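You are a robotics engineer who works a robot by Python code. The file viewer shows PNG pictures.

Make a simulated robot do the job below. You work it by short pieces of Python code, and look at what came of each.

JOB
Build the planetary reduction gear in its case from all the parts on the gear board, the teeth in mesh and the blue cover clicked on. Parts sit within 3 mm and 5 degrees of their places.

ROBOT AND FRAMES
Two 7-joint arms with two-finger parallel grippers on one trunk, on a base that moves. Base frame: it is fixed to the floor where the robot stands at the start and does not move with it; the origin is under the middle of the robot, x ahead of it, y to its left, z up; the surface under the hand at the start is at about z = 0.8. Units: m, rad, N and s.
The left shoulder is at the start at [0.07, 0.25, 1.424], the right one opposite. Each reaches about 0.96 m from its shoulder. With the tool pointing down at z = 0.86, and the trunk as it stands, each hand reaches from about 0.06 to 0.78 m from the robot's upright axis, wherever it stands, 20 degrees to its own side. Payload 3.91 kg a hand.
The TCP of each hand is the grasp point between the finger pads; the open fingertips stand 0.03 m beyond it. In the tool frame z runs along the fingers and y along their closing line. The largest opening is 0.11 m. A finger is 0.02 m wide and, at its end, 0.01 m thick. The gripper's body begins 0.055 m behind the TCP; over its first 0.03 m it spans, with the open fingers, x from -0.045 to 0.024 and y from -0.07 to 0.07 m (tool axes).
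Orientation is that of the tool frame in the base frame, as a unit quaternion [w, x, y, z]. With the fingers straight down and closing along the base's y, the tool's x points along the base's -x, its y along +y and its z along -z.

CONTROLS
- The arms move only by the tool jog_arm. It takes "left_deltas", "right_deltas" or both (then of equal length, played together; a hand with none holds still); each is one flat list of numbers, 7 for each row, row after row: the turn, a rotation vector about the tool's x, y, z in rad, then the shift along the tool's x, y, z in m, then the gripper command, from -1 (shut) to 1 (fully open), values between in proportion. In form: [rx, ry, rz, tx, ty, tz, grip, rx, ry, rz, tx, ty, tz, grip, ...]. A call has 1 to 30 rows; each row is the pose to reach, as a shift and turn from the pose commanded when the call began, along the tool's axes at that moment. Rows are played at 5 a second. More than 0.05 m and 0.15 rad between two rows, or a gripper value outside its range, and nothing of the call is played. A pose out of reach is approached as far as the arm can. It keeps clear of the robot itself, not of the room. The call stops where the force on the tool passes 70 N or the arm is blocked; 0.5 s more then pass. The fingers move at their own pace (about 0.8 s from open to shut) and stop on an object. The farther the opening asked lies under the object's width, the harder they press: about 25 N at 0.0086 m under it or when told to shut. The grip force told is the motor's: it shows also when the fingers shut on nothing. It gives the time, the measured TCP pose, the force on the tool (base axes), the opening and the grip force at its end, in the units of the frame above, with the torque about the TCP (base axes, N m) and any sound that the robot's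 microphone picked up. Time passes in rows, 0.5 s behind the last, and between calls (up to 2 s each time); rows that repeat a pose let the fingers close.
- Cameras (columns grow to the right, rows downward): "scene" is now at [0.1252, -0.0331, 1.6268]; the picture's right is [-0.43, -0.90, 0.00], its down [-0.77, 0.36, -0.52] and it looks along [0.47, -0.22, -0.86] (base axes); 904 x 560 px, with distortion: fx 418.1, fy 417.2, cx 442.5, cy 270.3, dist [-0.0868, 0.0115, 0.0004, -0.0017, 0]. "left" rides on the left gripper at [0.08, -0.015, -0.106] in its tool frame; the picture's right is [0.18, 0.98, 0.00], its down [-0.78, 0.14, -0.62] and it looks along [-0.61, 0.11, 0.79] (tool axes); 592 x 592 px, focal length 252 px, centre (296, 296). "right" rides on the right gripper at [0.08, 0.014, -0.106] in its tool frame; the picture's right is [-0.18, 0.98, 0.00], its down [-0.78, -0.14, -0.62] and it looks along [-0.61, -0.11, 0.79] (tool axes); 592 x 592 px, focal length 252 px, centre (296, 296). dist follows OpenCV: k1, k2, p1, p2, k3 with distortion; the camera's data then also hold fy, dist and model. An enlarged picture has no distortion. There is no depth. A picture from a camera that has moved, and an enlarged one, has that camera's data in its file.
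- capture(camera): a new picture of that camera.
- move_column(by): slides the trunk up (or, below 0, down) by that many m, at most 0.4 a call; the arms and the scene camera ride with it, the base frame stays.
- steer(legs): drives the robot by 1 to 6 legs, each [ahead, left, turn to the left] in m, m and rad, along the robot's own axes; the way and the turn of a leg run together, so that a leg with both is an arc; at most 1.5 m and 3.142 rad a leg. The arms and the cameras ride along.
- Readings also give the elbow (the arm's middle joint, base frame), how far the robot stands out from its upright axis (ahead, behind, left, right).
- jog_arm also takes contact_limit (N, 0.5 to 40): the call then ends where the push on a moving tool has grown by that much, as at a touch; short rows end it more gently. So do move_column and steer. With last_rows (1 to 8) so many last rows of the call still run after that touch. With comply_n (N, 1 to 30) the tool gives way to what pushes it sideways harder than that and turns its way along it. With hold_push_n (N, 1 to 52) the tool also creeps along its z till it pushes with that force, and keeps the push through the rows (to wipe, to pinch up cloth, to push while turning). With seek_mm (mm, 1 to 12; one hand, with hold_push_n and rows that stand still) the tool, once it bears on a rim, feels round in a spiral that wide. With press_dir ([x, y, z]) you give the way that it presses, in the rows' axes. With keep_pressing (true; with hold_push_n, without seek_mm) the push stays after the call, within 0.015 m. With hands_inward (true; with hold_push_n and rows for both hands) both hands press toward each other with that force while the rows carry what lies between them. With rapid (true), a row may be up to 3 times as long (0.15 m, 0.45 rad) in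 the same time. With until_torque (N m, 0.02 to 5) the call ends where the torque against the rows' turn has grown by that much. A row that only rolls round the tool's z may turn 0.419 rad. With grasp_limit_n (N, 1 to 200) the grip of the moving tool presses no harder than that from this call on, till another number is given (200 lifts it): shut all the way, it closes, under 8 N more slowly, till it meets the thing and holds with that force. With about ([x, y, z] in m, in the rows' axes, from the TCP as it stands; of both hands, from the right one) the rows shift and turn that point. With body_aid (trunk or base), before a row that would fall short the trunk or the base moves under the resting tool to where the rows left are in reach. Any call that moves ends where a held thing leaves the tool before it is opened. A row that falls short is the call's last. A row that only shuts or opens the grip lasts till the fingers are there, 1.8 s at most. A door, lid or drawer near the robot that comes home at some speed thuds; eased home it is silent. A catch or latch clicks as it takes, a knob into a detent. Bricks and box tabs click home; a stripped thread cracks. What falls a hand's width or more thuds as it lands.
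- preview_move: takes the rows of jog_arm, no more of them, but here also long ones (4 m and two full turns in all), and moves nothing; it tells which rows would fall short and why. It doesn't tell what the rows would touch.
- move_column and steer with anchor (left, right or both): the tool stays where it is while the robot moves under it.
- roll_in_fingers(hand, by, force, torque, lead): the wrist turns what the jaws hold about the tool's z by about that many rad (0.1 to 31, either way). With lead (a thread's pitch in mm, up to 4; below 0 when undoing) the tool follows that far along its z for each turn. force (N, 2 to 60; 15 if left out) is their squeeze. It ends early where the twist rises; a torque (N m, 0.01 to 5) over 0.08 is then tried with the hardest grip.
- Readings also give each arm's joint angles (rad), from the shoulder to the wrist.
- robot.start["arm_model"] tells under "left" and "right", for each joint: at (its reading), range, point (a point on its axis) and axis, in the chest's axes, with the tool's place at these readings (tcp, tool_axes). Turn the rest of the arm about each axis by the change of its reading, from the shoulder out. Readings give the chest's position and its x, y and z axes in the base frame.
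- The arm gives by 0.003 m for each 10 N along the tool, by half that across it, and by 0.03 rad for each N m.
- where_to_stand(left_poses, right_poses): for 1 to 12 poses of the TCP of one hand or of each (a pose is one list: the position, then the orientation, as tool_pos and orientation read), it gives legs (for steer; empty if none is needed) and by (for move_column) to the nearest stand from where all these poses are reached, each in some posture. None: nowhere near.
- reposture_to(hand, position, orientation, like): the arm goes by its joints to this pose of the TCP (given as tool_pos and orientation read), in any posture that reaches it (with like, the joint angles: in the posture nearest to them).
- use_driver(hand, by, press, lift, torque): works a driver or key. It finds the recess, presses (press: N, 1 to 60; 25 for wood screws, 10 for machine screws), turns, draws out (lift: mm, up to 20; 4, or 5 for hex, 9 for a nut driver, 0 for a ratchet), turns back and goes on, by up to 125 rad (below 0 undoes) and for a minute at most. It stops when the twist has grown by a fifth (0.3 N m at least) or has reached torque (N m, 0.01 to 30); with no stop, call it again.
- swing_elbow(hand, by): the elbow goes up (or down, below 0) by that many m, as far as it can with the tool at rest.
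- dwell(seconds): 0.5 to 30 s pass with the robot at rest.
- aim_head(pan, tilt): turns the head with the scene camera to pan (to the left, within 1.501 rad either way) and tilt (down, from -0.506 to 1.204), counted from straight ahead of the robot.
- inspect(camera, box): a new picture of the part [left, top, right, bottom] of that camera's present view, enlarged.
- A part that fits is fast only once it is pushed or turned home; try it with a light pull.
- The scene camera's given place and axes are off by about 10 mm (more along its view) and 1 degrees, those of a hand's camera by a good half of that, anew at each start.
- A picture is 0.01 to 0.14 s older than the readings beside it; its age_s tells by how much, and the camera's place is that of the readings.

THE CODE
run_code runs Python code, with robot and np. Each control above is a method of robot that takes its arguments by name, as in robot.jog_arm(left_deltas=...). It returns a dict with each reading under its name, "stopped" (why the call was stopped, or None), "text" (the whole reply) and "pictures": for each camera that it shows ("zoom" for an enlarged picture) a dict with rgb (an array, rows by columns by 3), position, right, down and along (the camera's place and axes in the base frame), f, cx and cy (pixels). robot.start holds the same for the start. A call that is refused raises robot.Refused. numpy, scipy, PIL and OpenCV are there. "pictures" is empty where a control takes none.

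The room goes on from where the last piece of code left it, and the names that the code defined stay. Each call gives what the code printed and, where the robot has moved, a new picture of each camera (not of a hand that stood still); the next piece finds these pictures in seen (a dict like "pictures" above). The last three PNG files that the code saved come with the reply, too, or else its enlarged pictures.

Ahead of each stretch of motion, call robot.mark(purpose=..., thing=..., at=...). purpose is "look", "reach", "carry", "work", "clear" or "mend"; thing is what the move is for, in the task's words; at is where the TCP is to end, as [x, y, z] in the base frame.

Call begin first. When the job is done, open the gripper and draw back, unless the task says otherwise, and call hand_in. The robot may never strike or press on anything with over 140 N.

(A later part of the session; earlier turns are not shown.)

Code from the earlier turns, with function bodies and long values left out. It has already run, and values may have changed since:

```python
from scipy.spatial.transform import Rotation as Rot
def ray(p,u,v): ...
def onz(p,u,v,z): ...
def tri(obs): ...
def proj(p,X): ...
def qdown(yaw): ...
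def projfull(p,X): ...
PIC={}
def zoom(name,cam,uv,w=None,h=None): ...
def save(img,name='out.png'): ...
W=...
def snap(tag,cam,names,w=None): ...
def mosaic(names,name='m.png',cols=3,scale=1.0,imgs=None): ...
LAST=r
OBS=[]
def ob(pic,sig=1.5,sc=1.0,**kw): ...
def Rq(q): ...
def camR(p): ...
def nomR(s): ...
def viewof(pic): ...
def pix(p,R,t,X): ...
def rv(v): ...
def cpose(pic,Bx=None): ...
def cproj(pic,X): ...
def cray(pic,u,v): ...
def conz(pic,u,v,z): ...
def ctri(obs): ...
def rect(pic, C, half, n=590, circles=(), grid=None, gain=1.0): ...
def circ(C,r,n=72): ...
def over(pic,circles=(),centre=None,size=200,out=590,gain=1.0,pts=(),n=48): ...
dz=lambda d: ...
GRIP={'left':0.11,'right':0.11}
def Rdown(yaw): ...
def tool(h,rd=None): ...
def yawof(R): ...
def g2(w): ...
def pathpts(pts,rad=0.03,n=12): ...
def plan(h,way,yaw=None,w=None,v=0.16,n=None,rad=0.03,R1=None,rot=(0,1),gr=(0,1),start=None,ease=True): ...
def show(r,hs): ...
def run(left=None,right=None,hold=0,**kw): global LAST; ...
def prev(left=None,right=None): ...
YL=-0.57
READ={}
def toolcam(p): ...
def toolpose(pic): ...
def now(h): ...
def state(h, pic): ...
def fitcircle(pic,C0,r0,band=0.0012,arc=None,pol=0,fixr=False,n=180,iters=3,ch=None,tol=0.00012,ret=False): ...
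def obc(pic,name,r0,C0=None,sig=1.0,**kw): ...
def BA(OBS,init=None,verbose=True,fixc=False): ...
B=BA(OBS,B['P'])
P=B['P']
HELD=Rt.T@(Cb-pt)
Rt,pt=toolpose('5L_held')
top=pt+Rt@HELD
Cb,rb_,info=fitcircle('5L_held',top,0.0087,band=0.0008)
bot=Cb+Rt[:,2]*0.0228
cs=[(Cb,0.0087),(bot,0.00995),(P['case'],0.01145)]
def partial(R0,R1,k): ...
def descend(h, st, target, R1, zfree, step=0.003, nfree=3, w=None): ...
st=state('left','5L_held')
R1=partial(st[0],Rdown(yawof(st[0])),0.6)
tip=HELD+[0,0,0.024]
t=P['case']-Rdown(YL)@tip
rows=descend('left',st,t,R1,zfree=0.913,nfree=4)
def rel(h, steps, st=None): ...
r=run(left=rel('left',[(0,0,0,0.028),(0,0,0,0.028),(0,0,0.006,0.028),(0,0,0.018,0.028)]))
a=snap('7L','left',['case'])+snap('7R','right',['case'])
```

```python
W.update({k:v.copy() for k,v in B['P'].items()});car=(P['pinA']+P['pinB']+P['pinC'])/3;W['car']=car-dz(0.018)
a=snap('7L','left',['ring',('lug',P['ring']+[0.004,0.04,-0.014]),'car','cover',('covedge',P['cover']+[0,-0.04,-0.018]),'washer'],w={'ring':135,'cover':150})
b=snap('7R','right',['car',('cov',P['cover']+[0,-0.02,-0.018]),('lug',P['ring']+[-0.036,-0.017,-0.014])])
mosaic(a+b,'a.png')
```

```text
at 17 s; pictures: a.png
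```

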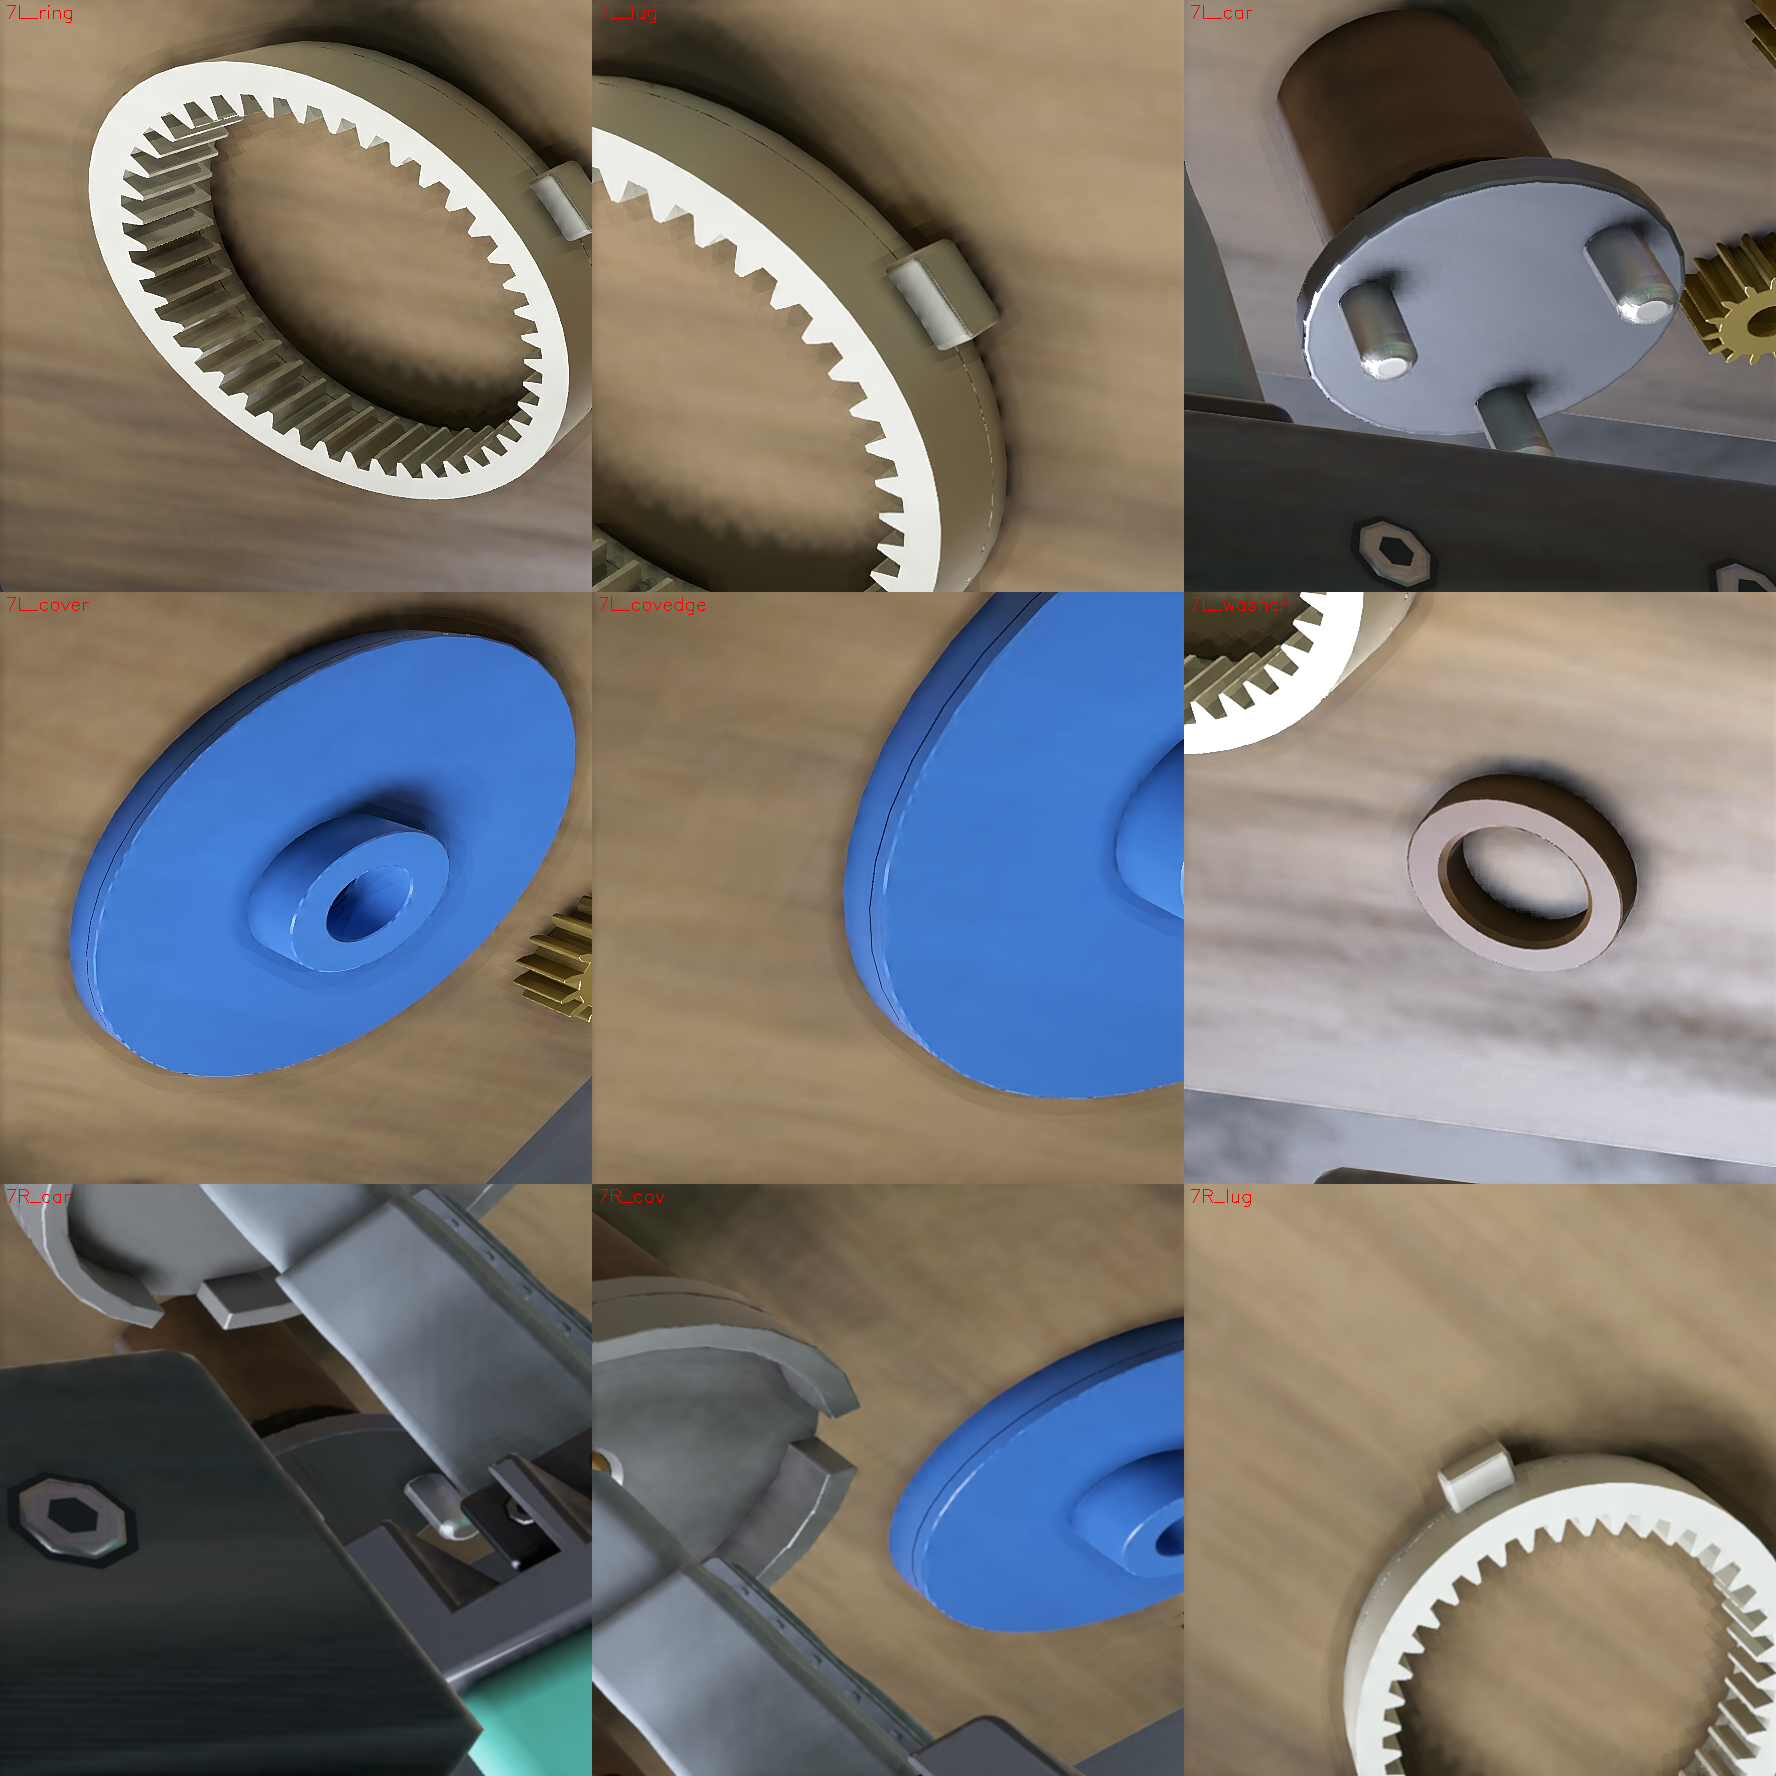

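```python
obc('7L_ring','ring',0.0378,band=0.002,pol=-1,tol=0.0002,sig=1.5);obc('7L_washer','washer',0.0166,band=0.002)
ob('7L_car',pinC=(207,368),pinA=(470,308))
C_,r_=obc('7L_case','case',0.0114,band=0.001,pol=1)
print(fitcircle('7L_case',C_,0.0087,band=0.0006))
# cover: plate rim and hub
B=BA(OBS,B['P'],verbose=False);P=B['P']
for pic in ['7L_cover','5L_cover','3L_cover','2S_cover']:
    for z in (0.8345,0.8325):
        C0=np.r_[P['cover'][:2],z]
        try: print(pic,z,fitcircle(pic,C0,0.0128,band=0.001,tol=0.00008))
        except Exception as e: print(e)
def at(n,z): return np.r_[P[n][:2],z]
car=(P['pinA']+P['pinB']+P['pinC'])/3;ca=lambda z:np.r_[car[:2],z]
ims=[over('7L_car',[(ca(0.8654),0.0274),(ca(0.8614),0.0277),(ca(0.8102),0.019),(ca(0.850),0.019)],[296,230],470,gain=1.5,n=72),
over('7L_lug',[(at('ring',0.832),0.0378),(at('ring',0.8102),0.0378),(at('ring',0.8152),0.0378),(at('ring',0.8182),0.0425)],[296,296],400,n=144),
over('7L_cover',[(at('cover',0.8325),0.0128),(at('cover',0.8185),0.0128),(at('cover',0.8185),0.041),(at('cover',0.8102),0.041)],[296,270],590,n=72)]
mosaic(None,'a.png',imgs=ims)
```

```text
7L_ring ring [ 0.4845 -0.3229  0.832 ] r 38.20 {'n': 180, 'of': 180, 'rms': 0.051} [341.2478 306.8002] []
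7L_washer washer [ 0.5625 -0.3184  0.8181] r 16.75 {'n': 178, 'of': 180, 'rms': 0.052} [331.8836 296.9273] []
7L_case case [ 0.5636 -0.1871  0.8663] r 11.51 {'n': 135, 'of': 180, 'rms': 0.023} [314.9022 304.4963] []
(array([ 0.5637, -0.1872,  0.8663]), np.float64(0.009050338284303997), {'n': 180, 'of': 180, 'rms': 0.024})
7L_cover 0.8345 (array([ 0.6023, -0.0144,  0.8345]), np.float64(0.01259054196740444), {'n': 150, 'of': 180, 'rms': 0.043})
7L_cover 0.8325 (array([ 0.6035, -0.013 ,  0.8325]), np.float64(0.012725080495424014), {'n': 153, 'of': 180, 'rms': 0.046})
5L_cover 0.8345 (array([ 0.602 , -0.0142,  0.8345]), np.float64(0.012603460190497646), {'n': 149, 'of': 180, 'rms': 0.038})
5L_cover 0.8325 (array([ 0.6031, -0.0129,  0.8325]), np.float64(0.012723547072858013), {'n': 149, 'of': 180, 'rms': 0.038})
3L_cover 0.8345 (array([ 0.6028, -0.0132,  0.8345]), np.float64(0.012694090986974283), {'n': 163, 'of': 180, 'rms': 0.05})
3L_cover 0.8325 (array([ 0.6026, -0.0137,  0.8325]), np.float64(0.012851937601170685), {'n': 162, 'of': 180, 'rms': 0.05})
2S_cover 0.8345 (array([ 0.6019, -0.0136,  0.8345]), np.float64(0.012832507557638496), {'n': 121, 'of': 180, 'rms': 0.057})
2S_cover 0.8325 (array([ 0.6031, -0.0136,  0.8325]), np.float64(0.012881918031363916), {'n': 124, 'of': 180, 'rms': 0.061})
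at 17 s; pictures: a.png
```

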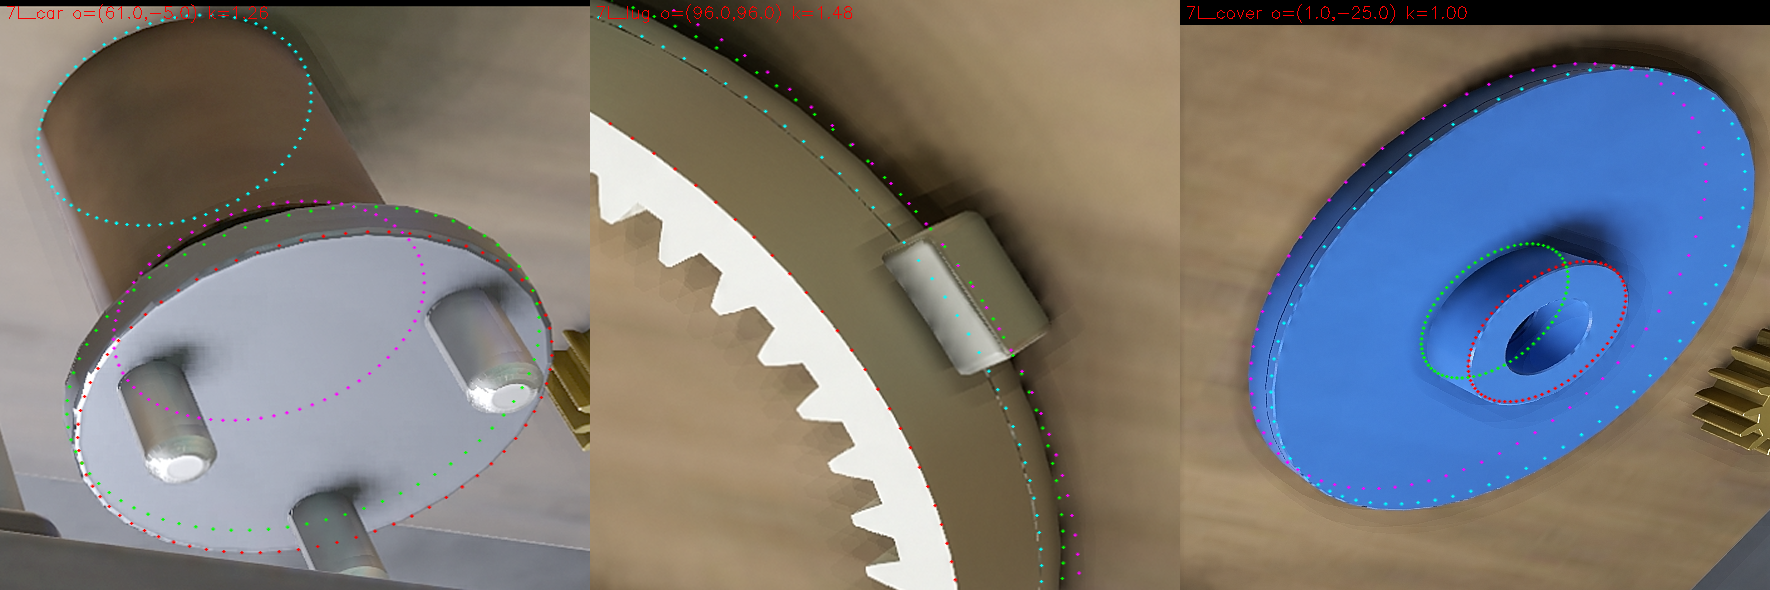

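```python
OBS[:]=[o for o in OBS if not(o[1]=='cover' and o[0] not in('3L_cover','4L_cover','2S_cover'))]
for pic in ('7L_cover','5L_cover','3L_cover','2S_cover'): obc(pic,'cover',0.0128,C0=[0.6031,-0.0133,0.8328],band=0.001,tol=0.00008,sig=1.5)
B=BA(OBS,B['P'],verbose=False);P=B['P'];print(P['cover'],P['washer'],P['case'])
sl_,sr_=now('left'),now('right')
rl=plan('left',[sl_[1]+dz(0.045),[0.67,0.02,0.985]],yaw=-1.05,w=0.075,n=11,rad=0.04,start=sl_,rot=(0.1,1),gr=(0.2,1))
tw=at('washer',0.880)
rr=plan('right',[tw+dz(0.04),tw],yaw=-0.1,w=0.052,n=8,rad=0.04,start=sr_)
z=np.r_[np.zeros(6),g2(GRIP['right'])]
rr=np.vstack([z,z,z,rr])
robot.mark(purpose='reach',thing='brown spacer washer',at=[float(tw[0]),float(tw[1]),0.842])
print(robot.preview_move(left_deltas=[float(x) for x in rl.ravel()],right_deltas=[float(x) for x in rr.ravel()])['text'])
r=run(left=rl,right=rr);READ['8']=r
W.update({k:v.copy() for k,v in B['P'].items()})
a=snap('8R','right',['washer','ring','case'],w={'ring':230})+snap('8L','left',['case','pinA','pl2','pl3','cover']);mosaic(a,'a.png')
```

```text
7L_cover cover [ 0.6033 -0.0132  0.8328] r 12.70 {'n': 154, 'of': 180, 'rms': 0.046} [369.2142 312.5106] []
5L_cover cover [ 0.6029 -0.0131  0.8328] r 12.71 {'n': 151, 'of': 180, 'rms': 0.041} [267.2345 318.7953] []
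3L_cover cover [ 0.6027 -0.0137  0.8328] r 12.82 {'n': 165, 'of': 180, 'rms': 0.052} [378.249  386.9958] [(np.float64(378.3119352561283), np.float64(387.07935440969663))]
2S_cover cover [ 0.6029 -0.0136  0.8328] r 12.85 {'n': 130, 'of': 180, 'rms': 0.064} [462.8858 245.8857] [(np.float64(462.94125606215005), np.float64(245.92542523755236))]
[ 0.6027 -0.0136  0.8334] [ 0.5625 -0.3175  0.8182] [ 0.5639 -0.1869  0.8662]
every row is in reach
t 20.9 stopped: None
  left [0.668  0.0192 0.9849] yaw -1.0490 tilt [-0.2   0.11] F [0.1, 0.5, 0.5] M [0.01, -0.02, 0.0] w 0.075 gf 0.1
  right [ 0.5625 -0.3181  0.8788] yaw -0.0980 tilt [-0.23 -0.1 ] F [-0.1, 0.0, 0.6] M [-0.04, -0.01, 0.01] w 0.0532 gf 0.0
  > left joints allow a turn about the tool's z of: [3.316, -2.793]
  > right joints allow a turn about the tool's z of: [5.934, -0.349]
at 21 s; pictures: scene, right, left, a.png
```

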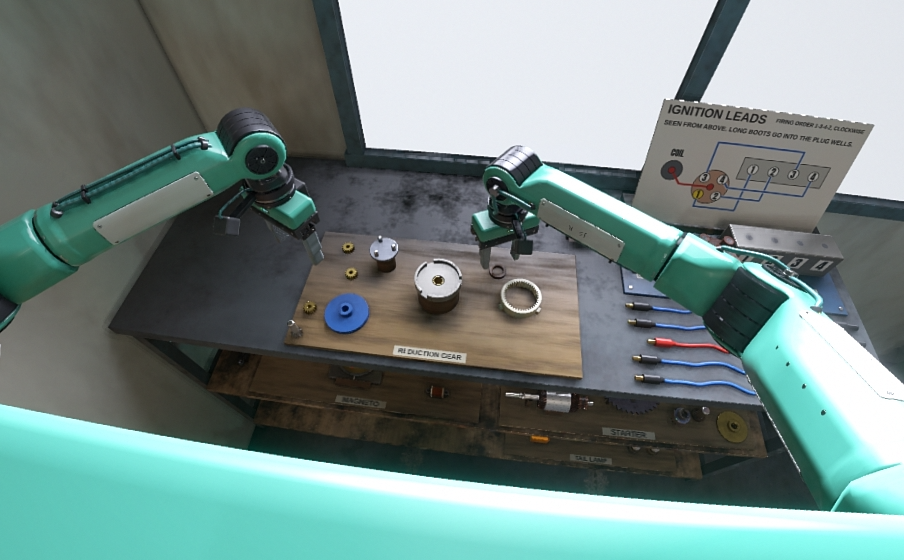

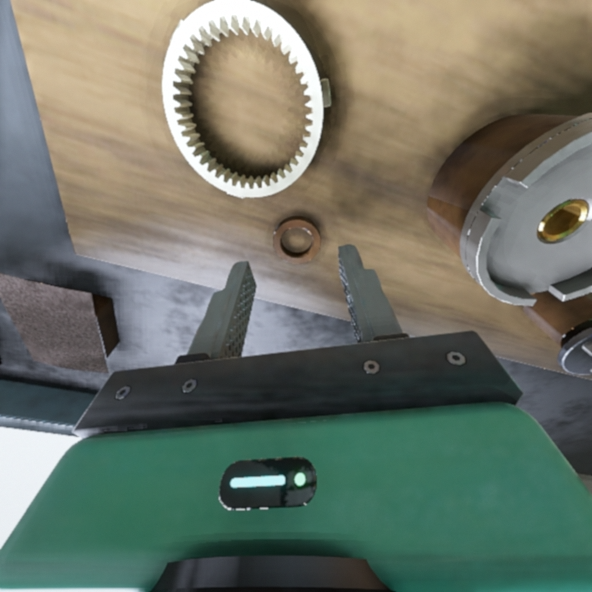

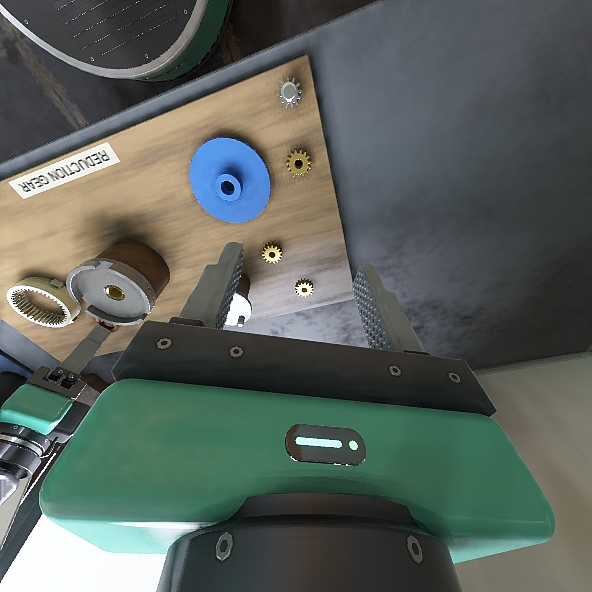

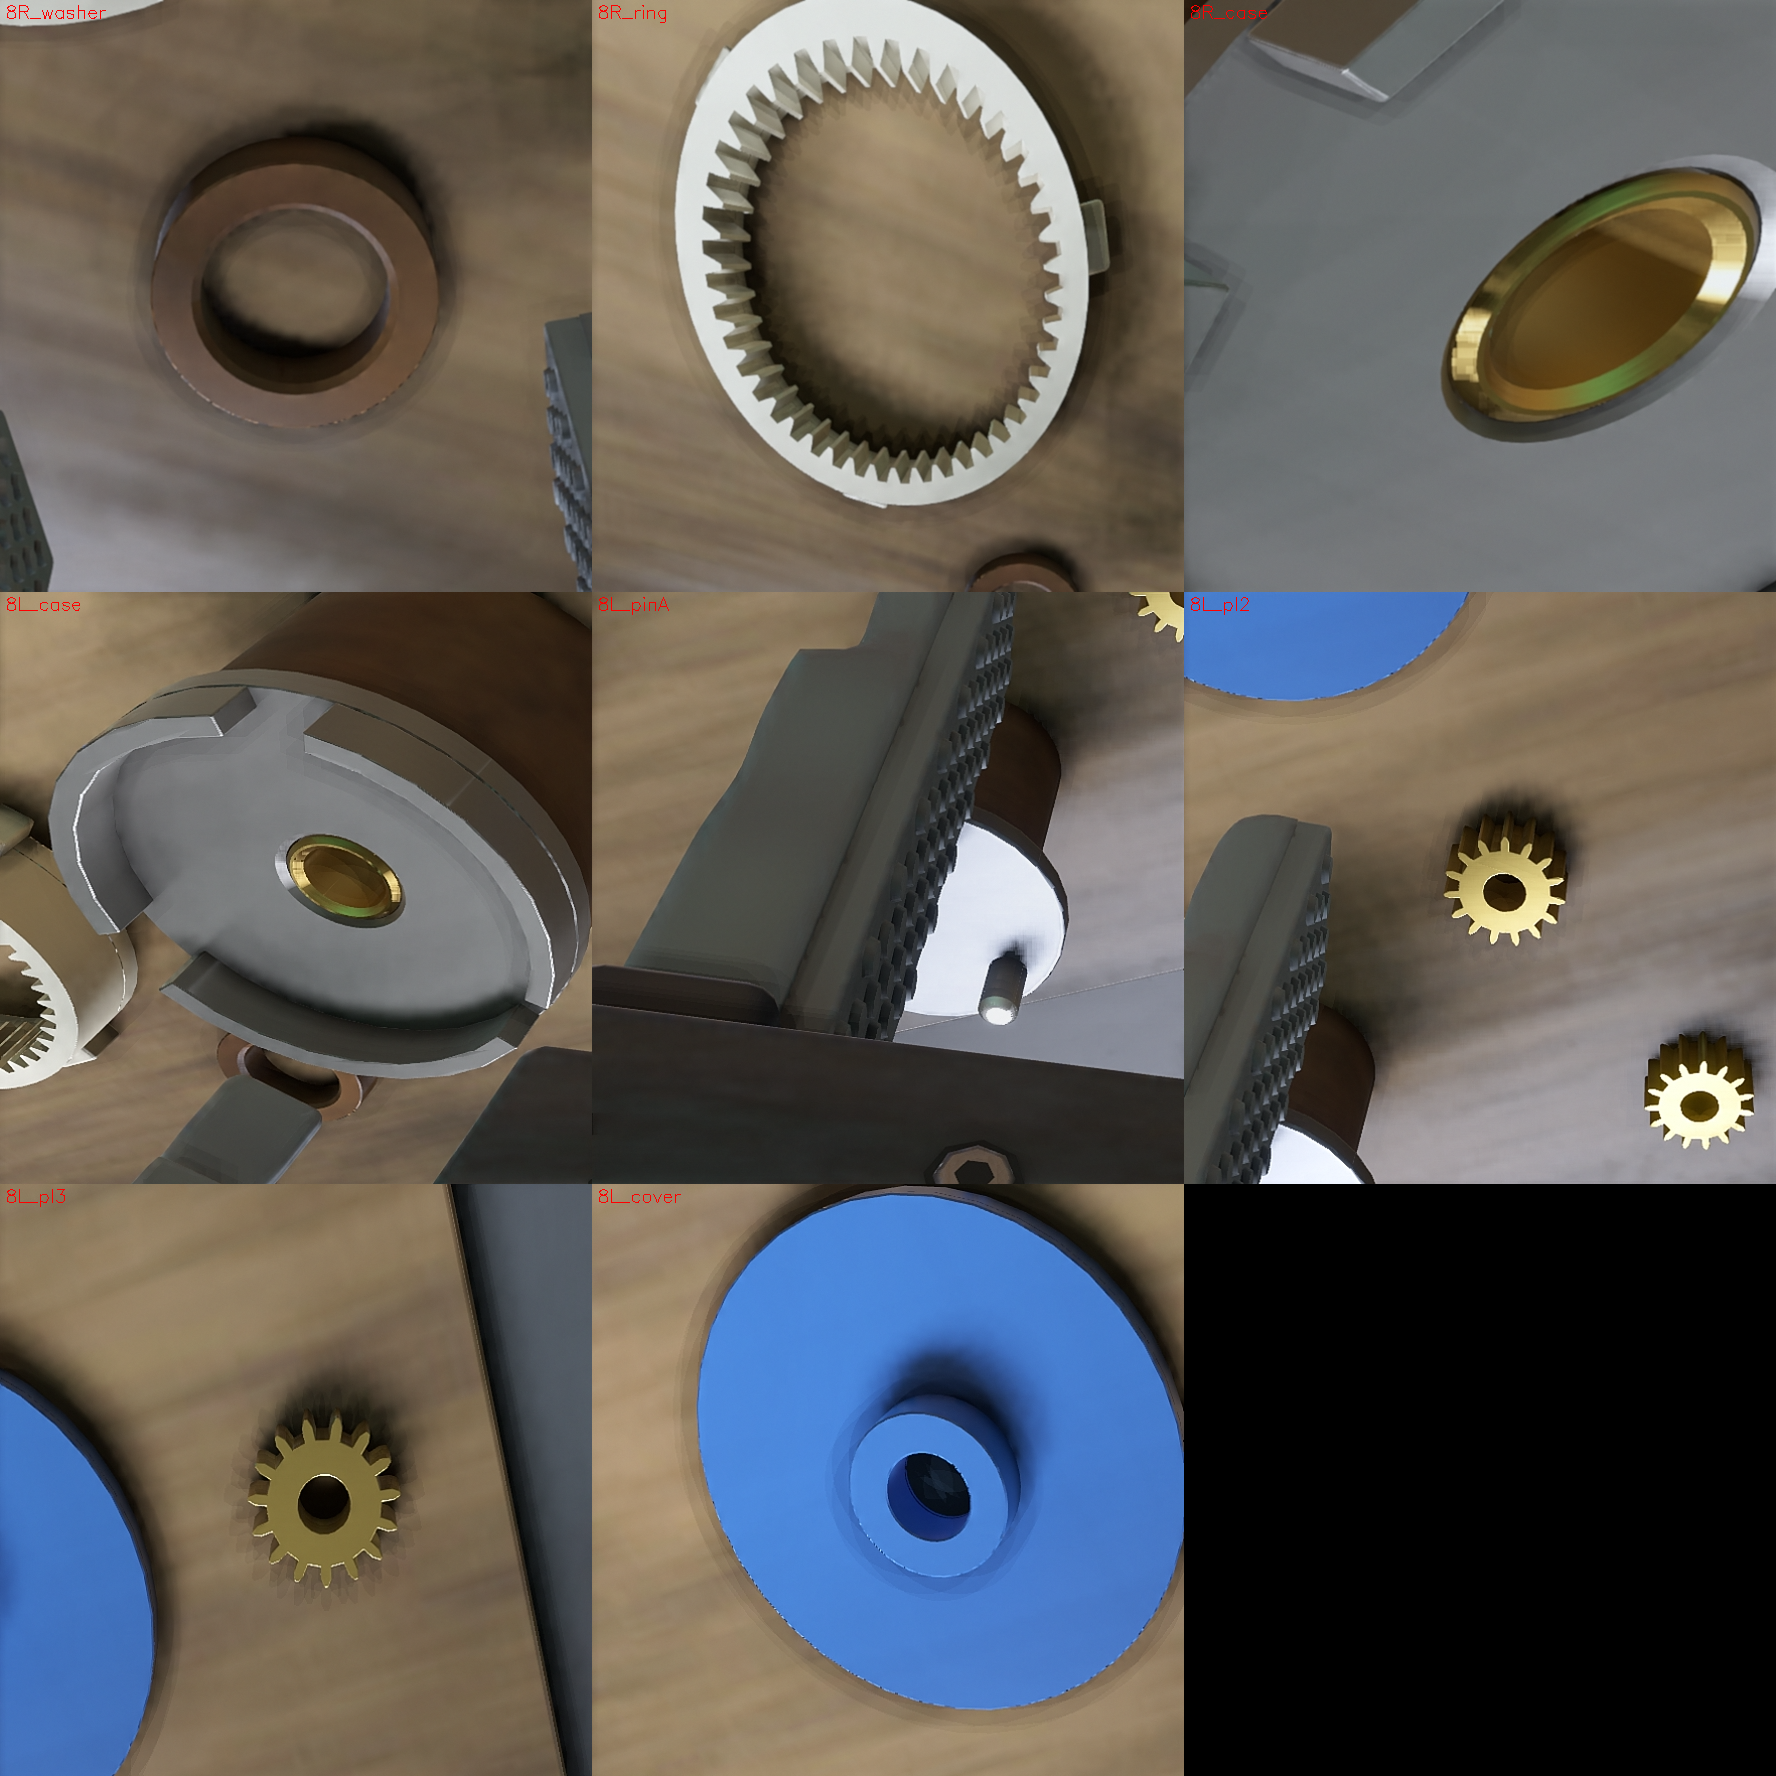

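```python
snap('8L','left',['sun','ring'],w={'ring':110})
ims=[]
for pic,n,r0,kw in [('8R_washer','washer',0.012,dict(band=0.0012)),('8R_ring','ring',0.0378,dict(band=0.002,pol=-1,tol=0.0002)),('8R_case','case',0.01145,dict(band=0.0011,sig=2)),
  ('8L_case','case',0.01145,dict(band=0.0011)),('8L_pl2','pl2',0.0043,dict(band=0.0015)),('8L_pl2','pl1',0.0043,dict(band=0.0015)),('8L_pl3','pl3',0.0043,dict(band=0.0015)),('8L_cover','cover',0.0128,dict(band=0.0012)),('8L_sun','sun',0.004,dict(band=0.0012)),('8L_ring','ring',0.0378,dict(band=0.002,pol=-1,tol=0.0002))]:
    C_,r_=obc(pic,n,r0,**kw);ims.append(rect(pic,C_,max(r0*1.3,0.014),n=350,circles=[r_]))
mosaic(None,'a.png',imgs=ims,cols=5)
B=BA(OBS,B['P']);P=B['P']
print(toolpose('8R_washer')[1],now('right')[1])
```

```text
8R_washer washer [ 0.5622 -0.3173  0.8182] r 12.10 {'n': 174, 'of': 180, 'rms': 0.026} [295.2583 303.0759] []
8R_ring ring [ 0.485  -0.3217  0.8323] r 37.73 {'n': 153, 'of': 161, 'rms': 0.037} [294.4849 297.5991] []
8R_case case [ 0.5631 -0.1876  0.8662] r 11.38 {'n': 130, 'of': 147, 'rms': 0.031} [429.177  307.4542] []
8L_case case [ 0.5636 -0.1862  0.8662] r 11.44 {'n': 158, 'of': 180, 'rms': 0.07} [341.0083 289.7296] []
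8L_pl2 pl2 [ 0.6846 -0.0499  0.8223] r 4.33 {'n': 180, 'of': 180, 'rms': 0.045} [320.7005 301.0638] []
8L_pl2 pl1 [ 0.7505 -0.0648  0.8224] r 4.33 {'n': 180, 'of': 180, 'rms': 0.047} [515.6985 514.676 ] []
8L_pl3 pl3 [0.6445 0.0473 0.8224] r 4.28 {'n': 180, 'of': 180, 'rms': 0.032} [324.1241 321.4149] []
8L_cover cover [ 0.6031 -0.0132  0.8334] r 12.79 {'n': 167, 'of': 180, 'rms': 0.068} [336.7137 314.3336] []
8L_sun sun [0.6035 0.084  0.8563] r 4.20 {'n': 159, 'of': 180, 'rms': 0.072} [331.9337 337.2239] []
8L_ring ring [ 0.485  -0.3207  0.8323] r 37.90 {'n': 178, 'of': 180, 'rms': 0.11} [214.7533 290.2217] []
cost 40.664216920678356 408
cam [[-0.0059 -0.0096  0.0056  0.0077  0.0052  0.0051]
 [-0.0002 -0.0032 -0.0029 -0.0025 -0.0003 -0.0064]
 [ 0.0012 -0.0029 -0.0024  0.0009 -0.0017  0.003 ]] 
sd [[0.0023 0.0023 0.0015 0.0019 0.0019 0.0014]
 [0.0016 0.0015 0.0012 0.0003 0.0005 0.0012]
 [0.0023 0.0017 0.0013 0.0003 0.0006 0.0011]] 
base [-0.0001  0.     -0.0004] fing [0.0096 0.03   0.055 ]
bush [ 0.701  -0.0006  0.8341] [0.6 0.4 1.2]
case [ 0.564  -0.1868  0.8658] [0.5 0.4 1.2]
cover [ 0.6031 -0.0135  0.833 ] [0.6 0.4 1.2]
fl [ 0.8241 -0.0346  0.8084] [0.8 0.5 1.3]
fr [ 0.5295 -0.4869  0.8084] [1.2 1.3 1.3]
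nl [0.5988 0.1128 0.8083] [0.7 0.5 1.3]
pinA [ 0.6681 -0.1051  0.8782] [0.6 0.4 1.2]
pinB [ 0.6974 -0.1245  0.8782] [0.6 0.4 1.2]
pinC [ 0.6662 -0.1403  0.8782] [0.6 0.4 1.2]
pl1 [ 0.7506 -0.0653  0.822 ] [0.6 0.4 1.2]
pl2 [ 0.6847 -0.0504  0.8219] [0.6 0.4 1.2]
pl3 [0.6446 0.0469 0.822 ] [0.6 0.4 1.2]
ring [ 0.4849 -0.322   0.8316] [0.6 0.4 1.2]
sun [0.6036 0.0835 0.8561] [0.6 0.4 1.3]
washer [ 0.5627 -0.3175  0.8176] [0.6 0.4 1.2]
[ 0.5637 -0.3185  0.8787] [ 0.5631 -0.3182  0.8785]
at 21 s; pictures: a.png
```

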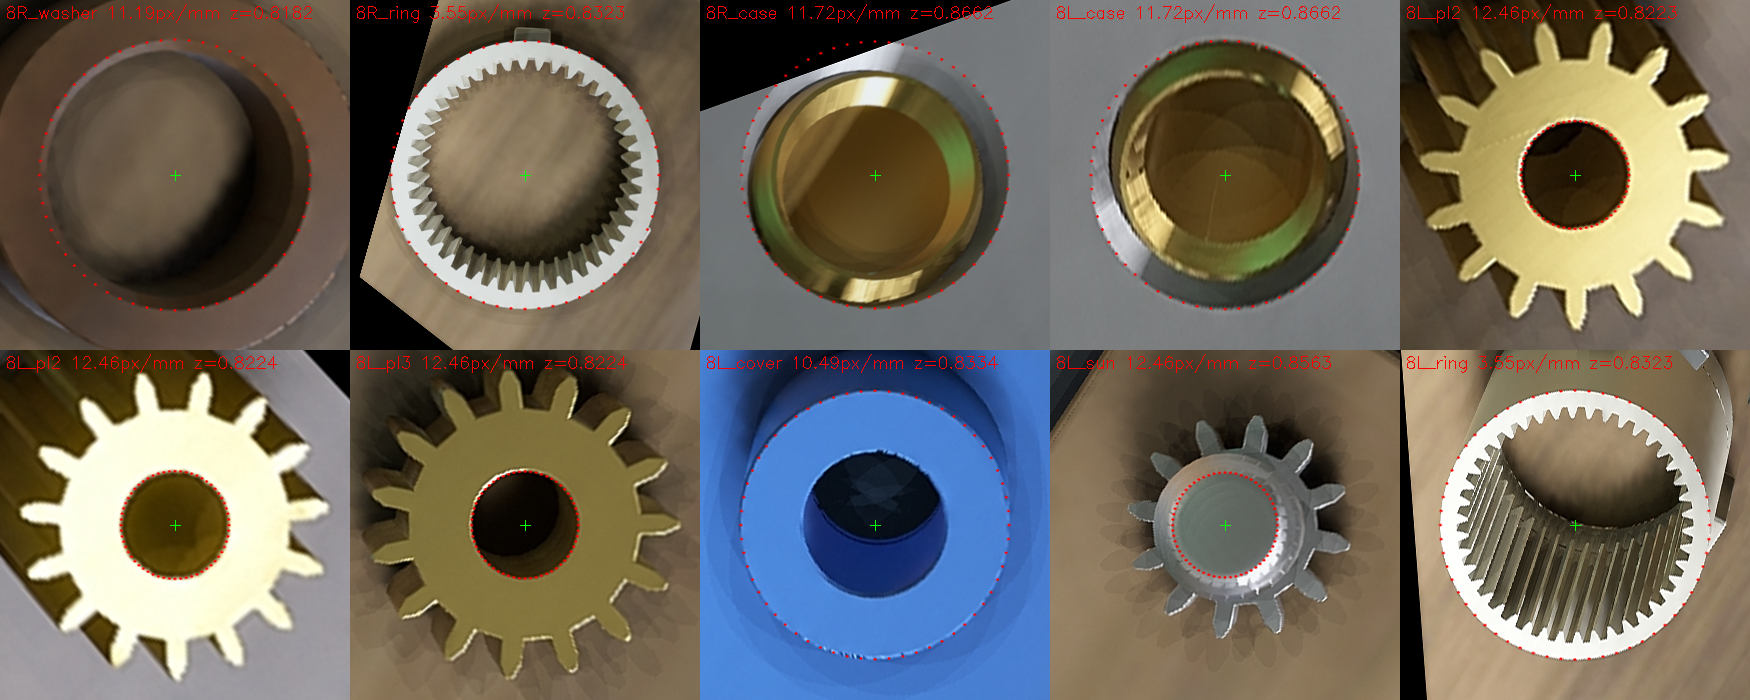

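```python
st=state('right','8R_washer');t=at('washer',0.8422)
rows=plan('right',[t],R1=partial(st[0],Rdown(-0.1),0.5),n=4,start=st)
last=rows[-1].copy();last[6]=-1
robot.mark(purpose='reach',thing='brown spacer washer',at=[float(x) for x in t])
r=run(right=np.vstack([rows,last,last]));READ['9']=r
a=snap('9R','right',['washer','ring'],w={'ring':260});mosaic(a,'a.png')
obc('9R_ring','ring',0.0378,band=0.002,pol=-1,tol=0.0002)
B=BA(OBS,B['P'],verbose=False);P=B['P']
Cw,rw,info=fitcircle('9R_washer',P['washer'],0.012,band=0.002);Rt,pt=toolpose('9R_washer');HELD=Rt.T@(Cw-pt);print(Cw,rw,info,pt,HELD)
```

```text
t 23.2 stopped: None
  right [ 0.5641 -0.3178  0.8428] yaw -0.1020 tilt [-0.01 -0.11] F [0.2, 1.0, -0.1] M [-0.01, -0.01, -0.02] w 0.0336 gf 25.3
  > right joints allow a turn about the tool's z of: [5.934, -0.349]
9R_ring ring [ 0.4837 -0.321   0.8316] r 38.19 {'n': 141, 'of': 141, 'rms': 0.034} [291.5417 278.4266] []
[ 0.5627 -0.3171  0.8175] 0.01222786131612907 {'n': 165, 'of': 180, 'rms': 0.028} [ 0.5634 -0.3167  0.8432] [ 0.0006 -0.0004  0.0257]
at 23 s; pictures: scene, right, a.png
```

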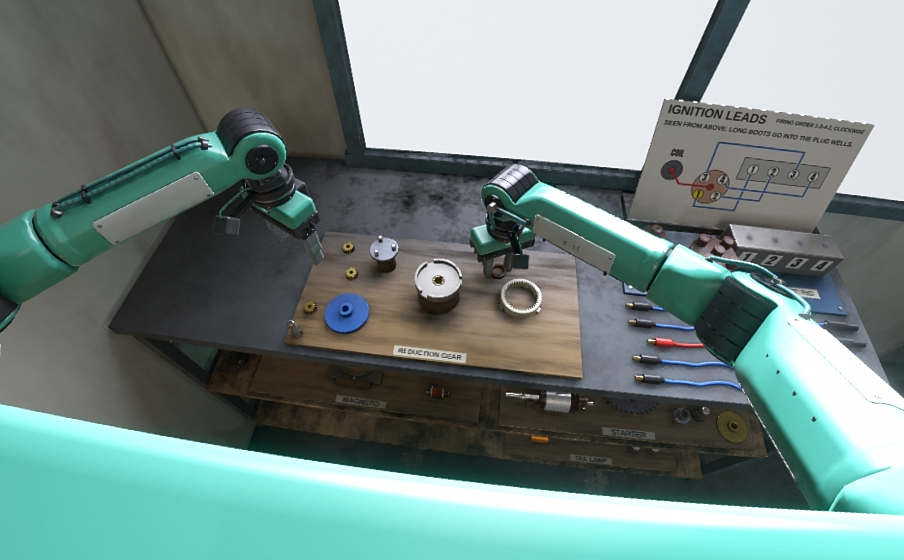

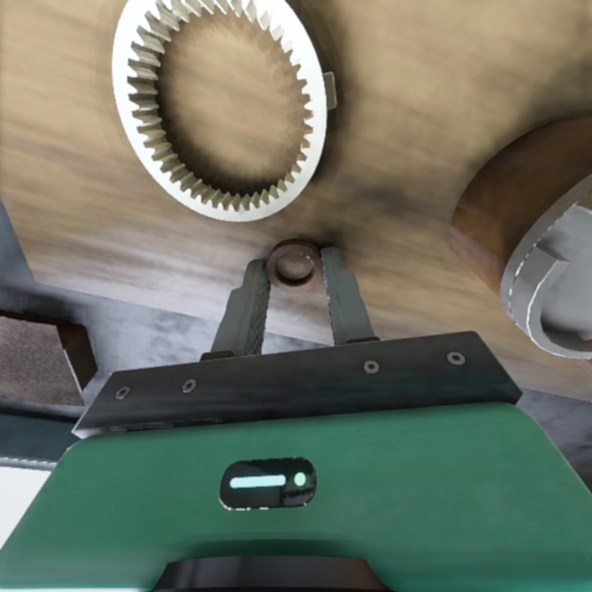

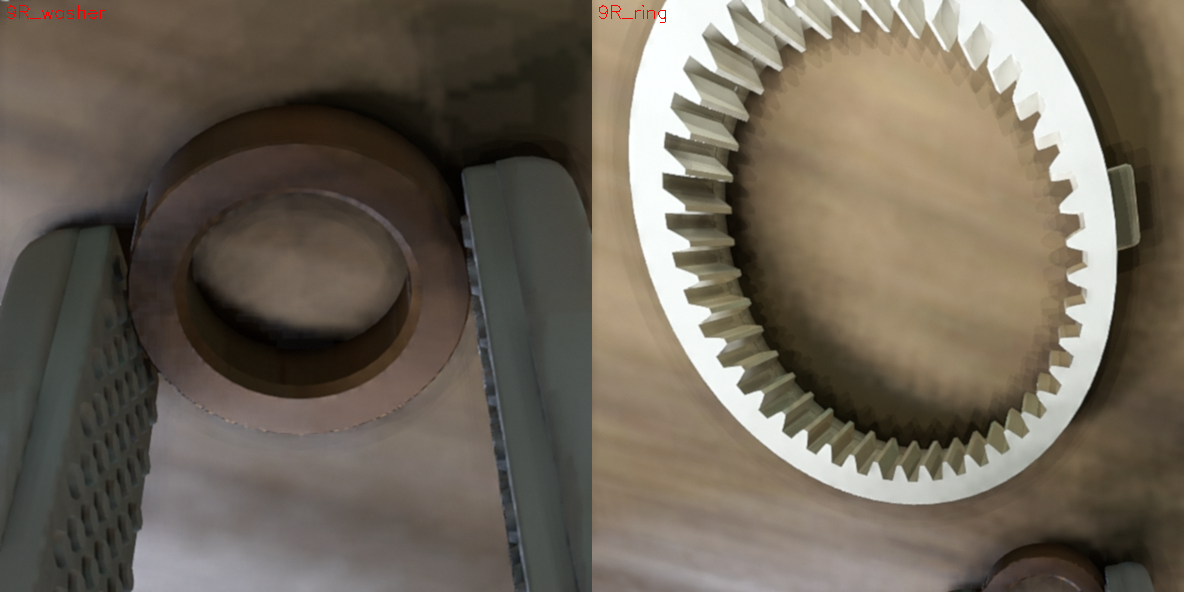

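```python
HELD=np.array([0.0010,-0.0002,0.0248])
YR=-0.1;st=now('right')
t=P['case']+dz(0.008+0.006)-Rdown(YR)@HELD
rows=plan('right',[np.r_[st[1][:2],0.935],np.r_[t[:2],0.935],t],R1=partial(st[0],Rdown(YR),0.5),n=11,rad=[0.04,0.025],start=st)
robot.mark(purpose='carry',thing='brown spacer washer onto the case floor',at=[float(t[0]),float(t[1]),0.899])
r=run(right=rows);READ['10']=r
a=snap('10R','right',['case',('casew',P['case']),'ring','cover','pinA'],w={'casew':170,'ring':150})+snap('10L','left',['case']);mosaic(a,'a.png')
```

```text
t 24.6 stopped: stopped in row 5 (right hand): the held thing left the tool; the commanded pose is now the measured one
  right [ 0.5609 -0.3165  0.905 ] yaw -0.1000 tilt [ 0.11 -0.01] F [0.0, 0.1, 0.6] M [0.0, -0.02, 0.04] w 0.0 gf 17.5
  > right joints allow a turn about the tool's z of: [5.934, -0.349]
  > stopped in row 5 (right hand): the held thing left the tool; the commanded pose is now the measured one
at 25 s; pictures: scene, right, a.png
```

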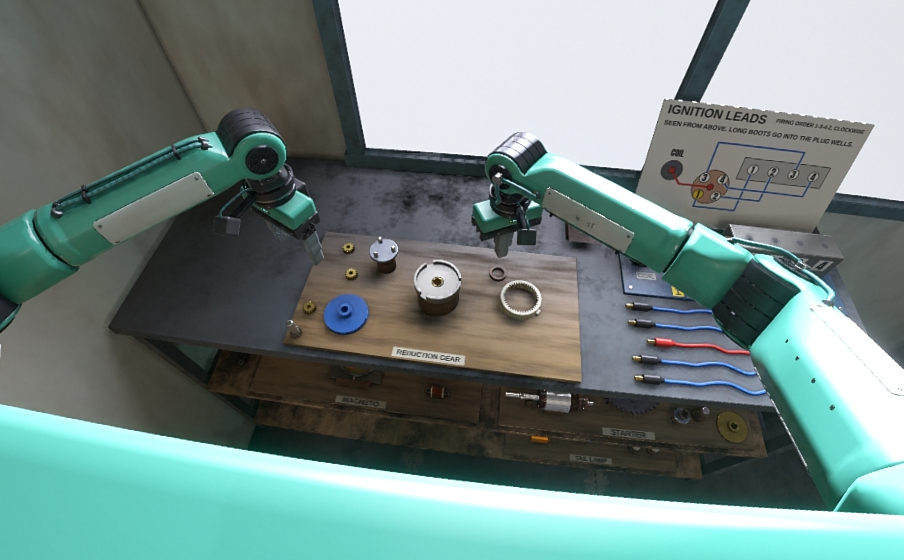

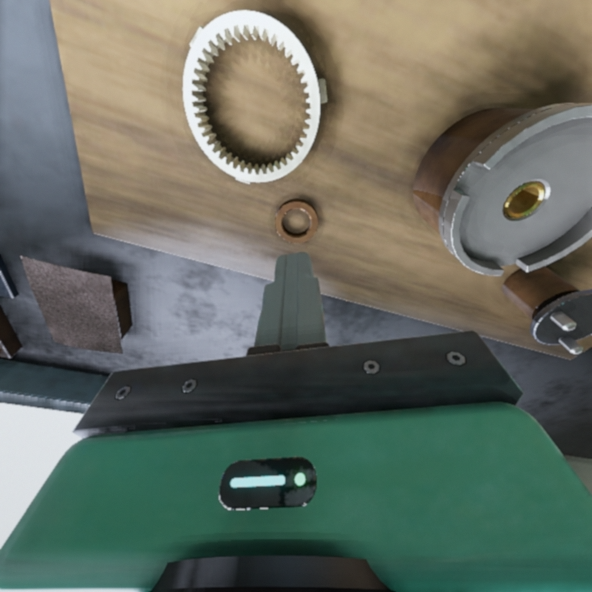

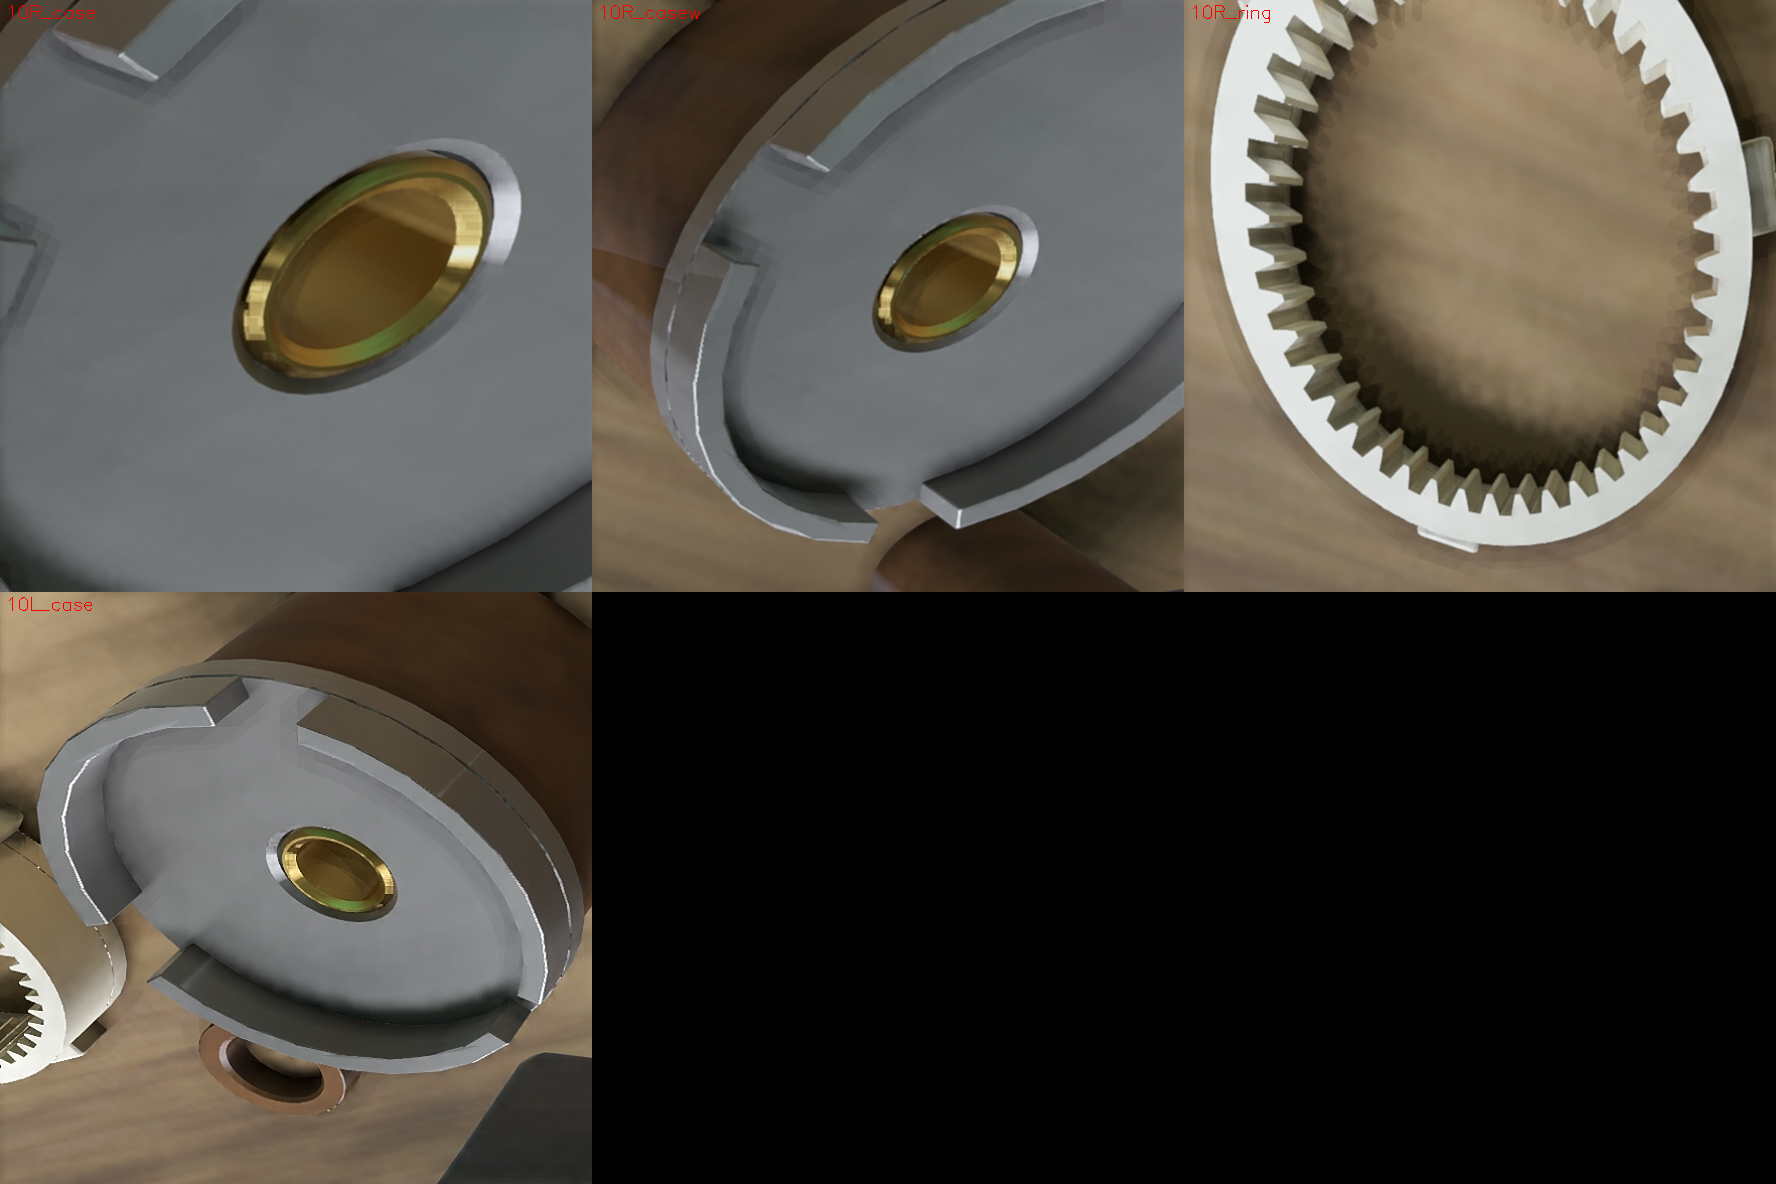

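```python
for k in ('8','9','10'):
    r_=READ[k];print(k,r_['chest position'],r_['chest axes'][0],r_['robot x, y, heading'],r_['trunk travel left (down, up)'],r_['left_tool_pos'],r_['right_tool_pos'])
print(rows[:6])
a=snap('10R','right',['washer',('tip',LAST['right_tool_pos']-dz(0.03))])+snap('10S','scene',['washer'])
obc('10R_ring','ring',0.0378,band=0.002,pol=-1,tol=0.0002);obc('10R_case','case',0.01145,band=0.0015)
B=BA(OBS,B['P'],verbose=False);P=B['P']
print(P['washer'],fitcircle('10R_washer',P['washer'],0.012,band=0.002))
mosaic(a[:2]+['9R_washer'],'a.png',imgs=[PIC[a[0]]['rgb'],PIC[a[1]]['rgb'],(255*(PIC['9R_washer']['rgb']/255.)**0.55).astype(np.uint8)]);mosaic(a[2:],'b.png')
```

```text
8 [0.0623, 0.053, 1.3032] [0.8431, -0.5377, -0.004] [0.0583, 0.0522, -0.569] [-0.739, 0.201] [0.668, 0.0192, 0.9849] [0.5625, -0.3181, 0.8788]
9 [0.0624, 0.0533, 1.3032] [0.8431, -0.5377, -0.0039] [0.0583, 0.0522, -0.569] [-0.739, 0.201] [0.6681, 0.0193, 0.9849] [0.5641, -0.3178, 0.8428]
10 [0.0628, 0.0522, 1.3036] [0.8431, -0.5377, -0.0044] [0.0583, 0.0522, -0.569] [-0.739, 0.201] [0.6685, 0.0187, 0.9851] [0.5609, -0.3165, 0.905]
[[-0.      0.     -0.     -0.     -0.     -0.005  -1.    ]
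 [-0.      0.     -0.     -0.     -0.     -0.0201 -1.    ]
 [-0.0001  0.     -0.0001 -0.     -0.     -0.045  -1.    ]
 [-0.0001  0.0001 -0.0001  0.0003  0.0035 -0.0722 -1.    ]
 [-0.0002  0.0001 -0.0001  0.002   0.0234 -0.0898 -1.    ]
 [-0.0002  0.0001 -0.0002  0.0045  0.0508 -0.0921 -1.    ]]
10R_ring ring [ 0.4817 -0.3193  0.8316] r 38.23 {'n': 133, 'of': 133, 'rms': 0.028} [302.3468 262.3513] []
10R_case case [ 0.5623 -0.185   0.8658] r 10.47 {'n': 66, 'of': 180, 'rms': 0.083} [350.1754 283.895 ] []
[ 0.5621 -0.3171  0.8178] (array([ 0.5605, -0.3164,  0.8178]), np.float64(0.012242324481436938), {'n': 157, 'of': 180, 'rms': 0.028})
at 25 s; pictures: a.png, b.png
```

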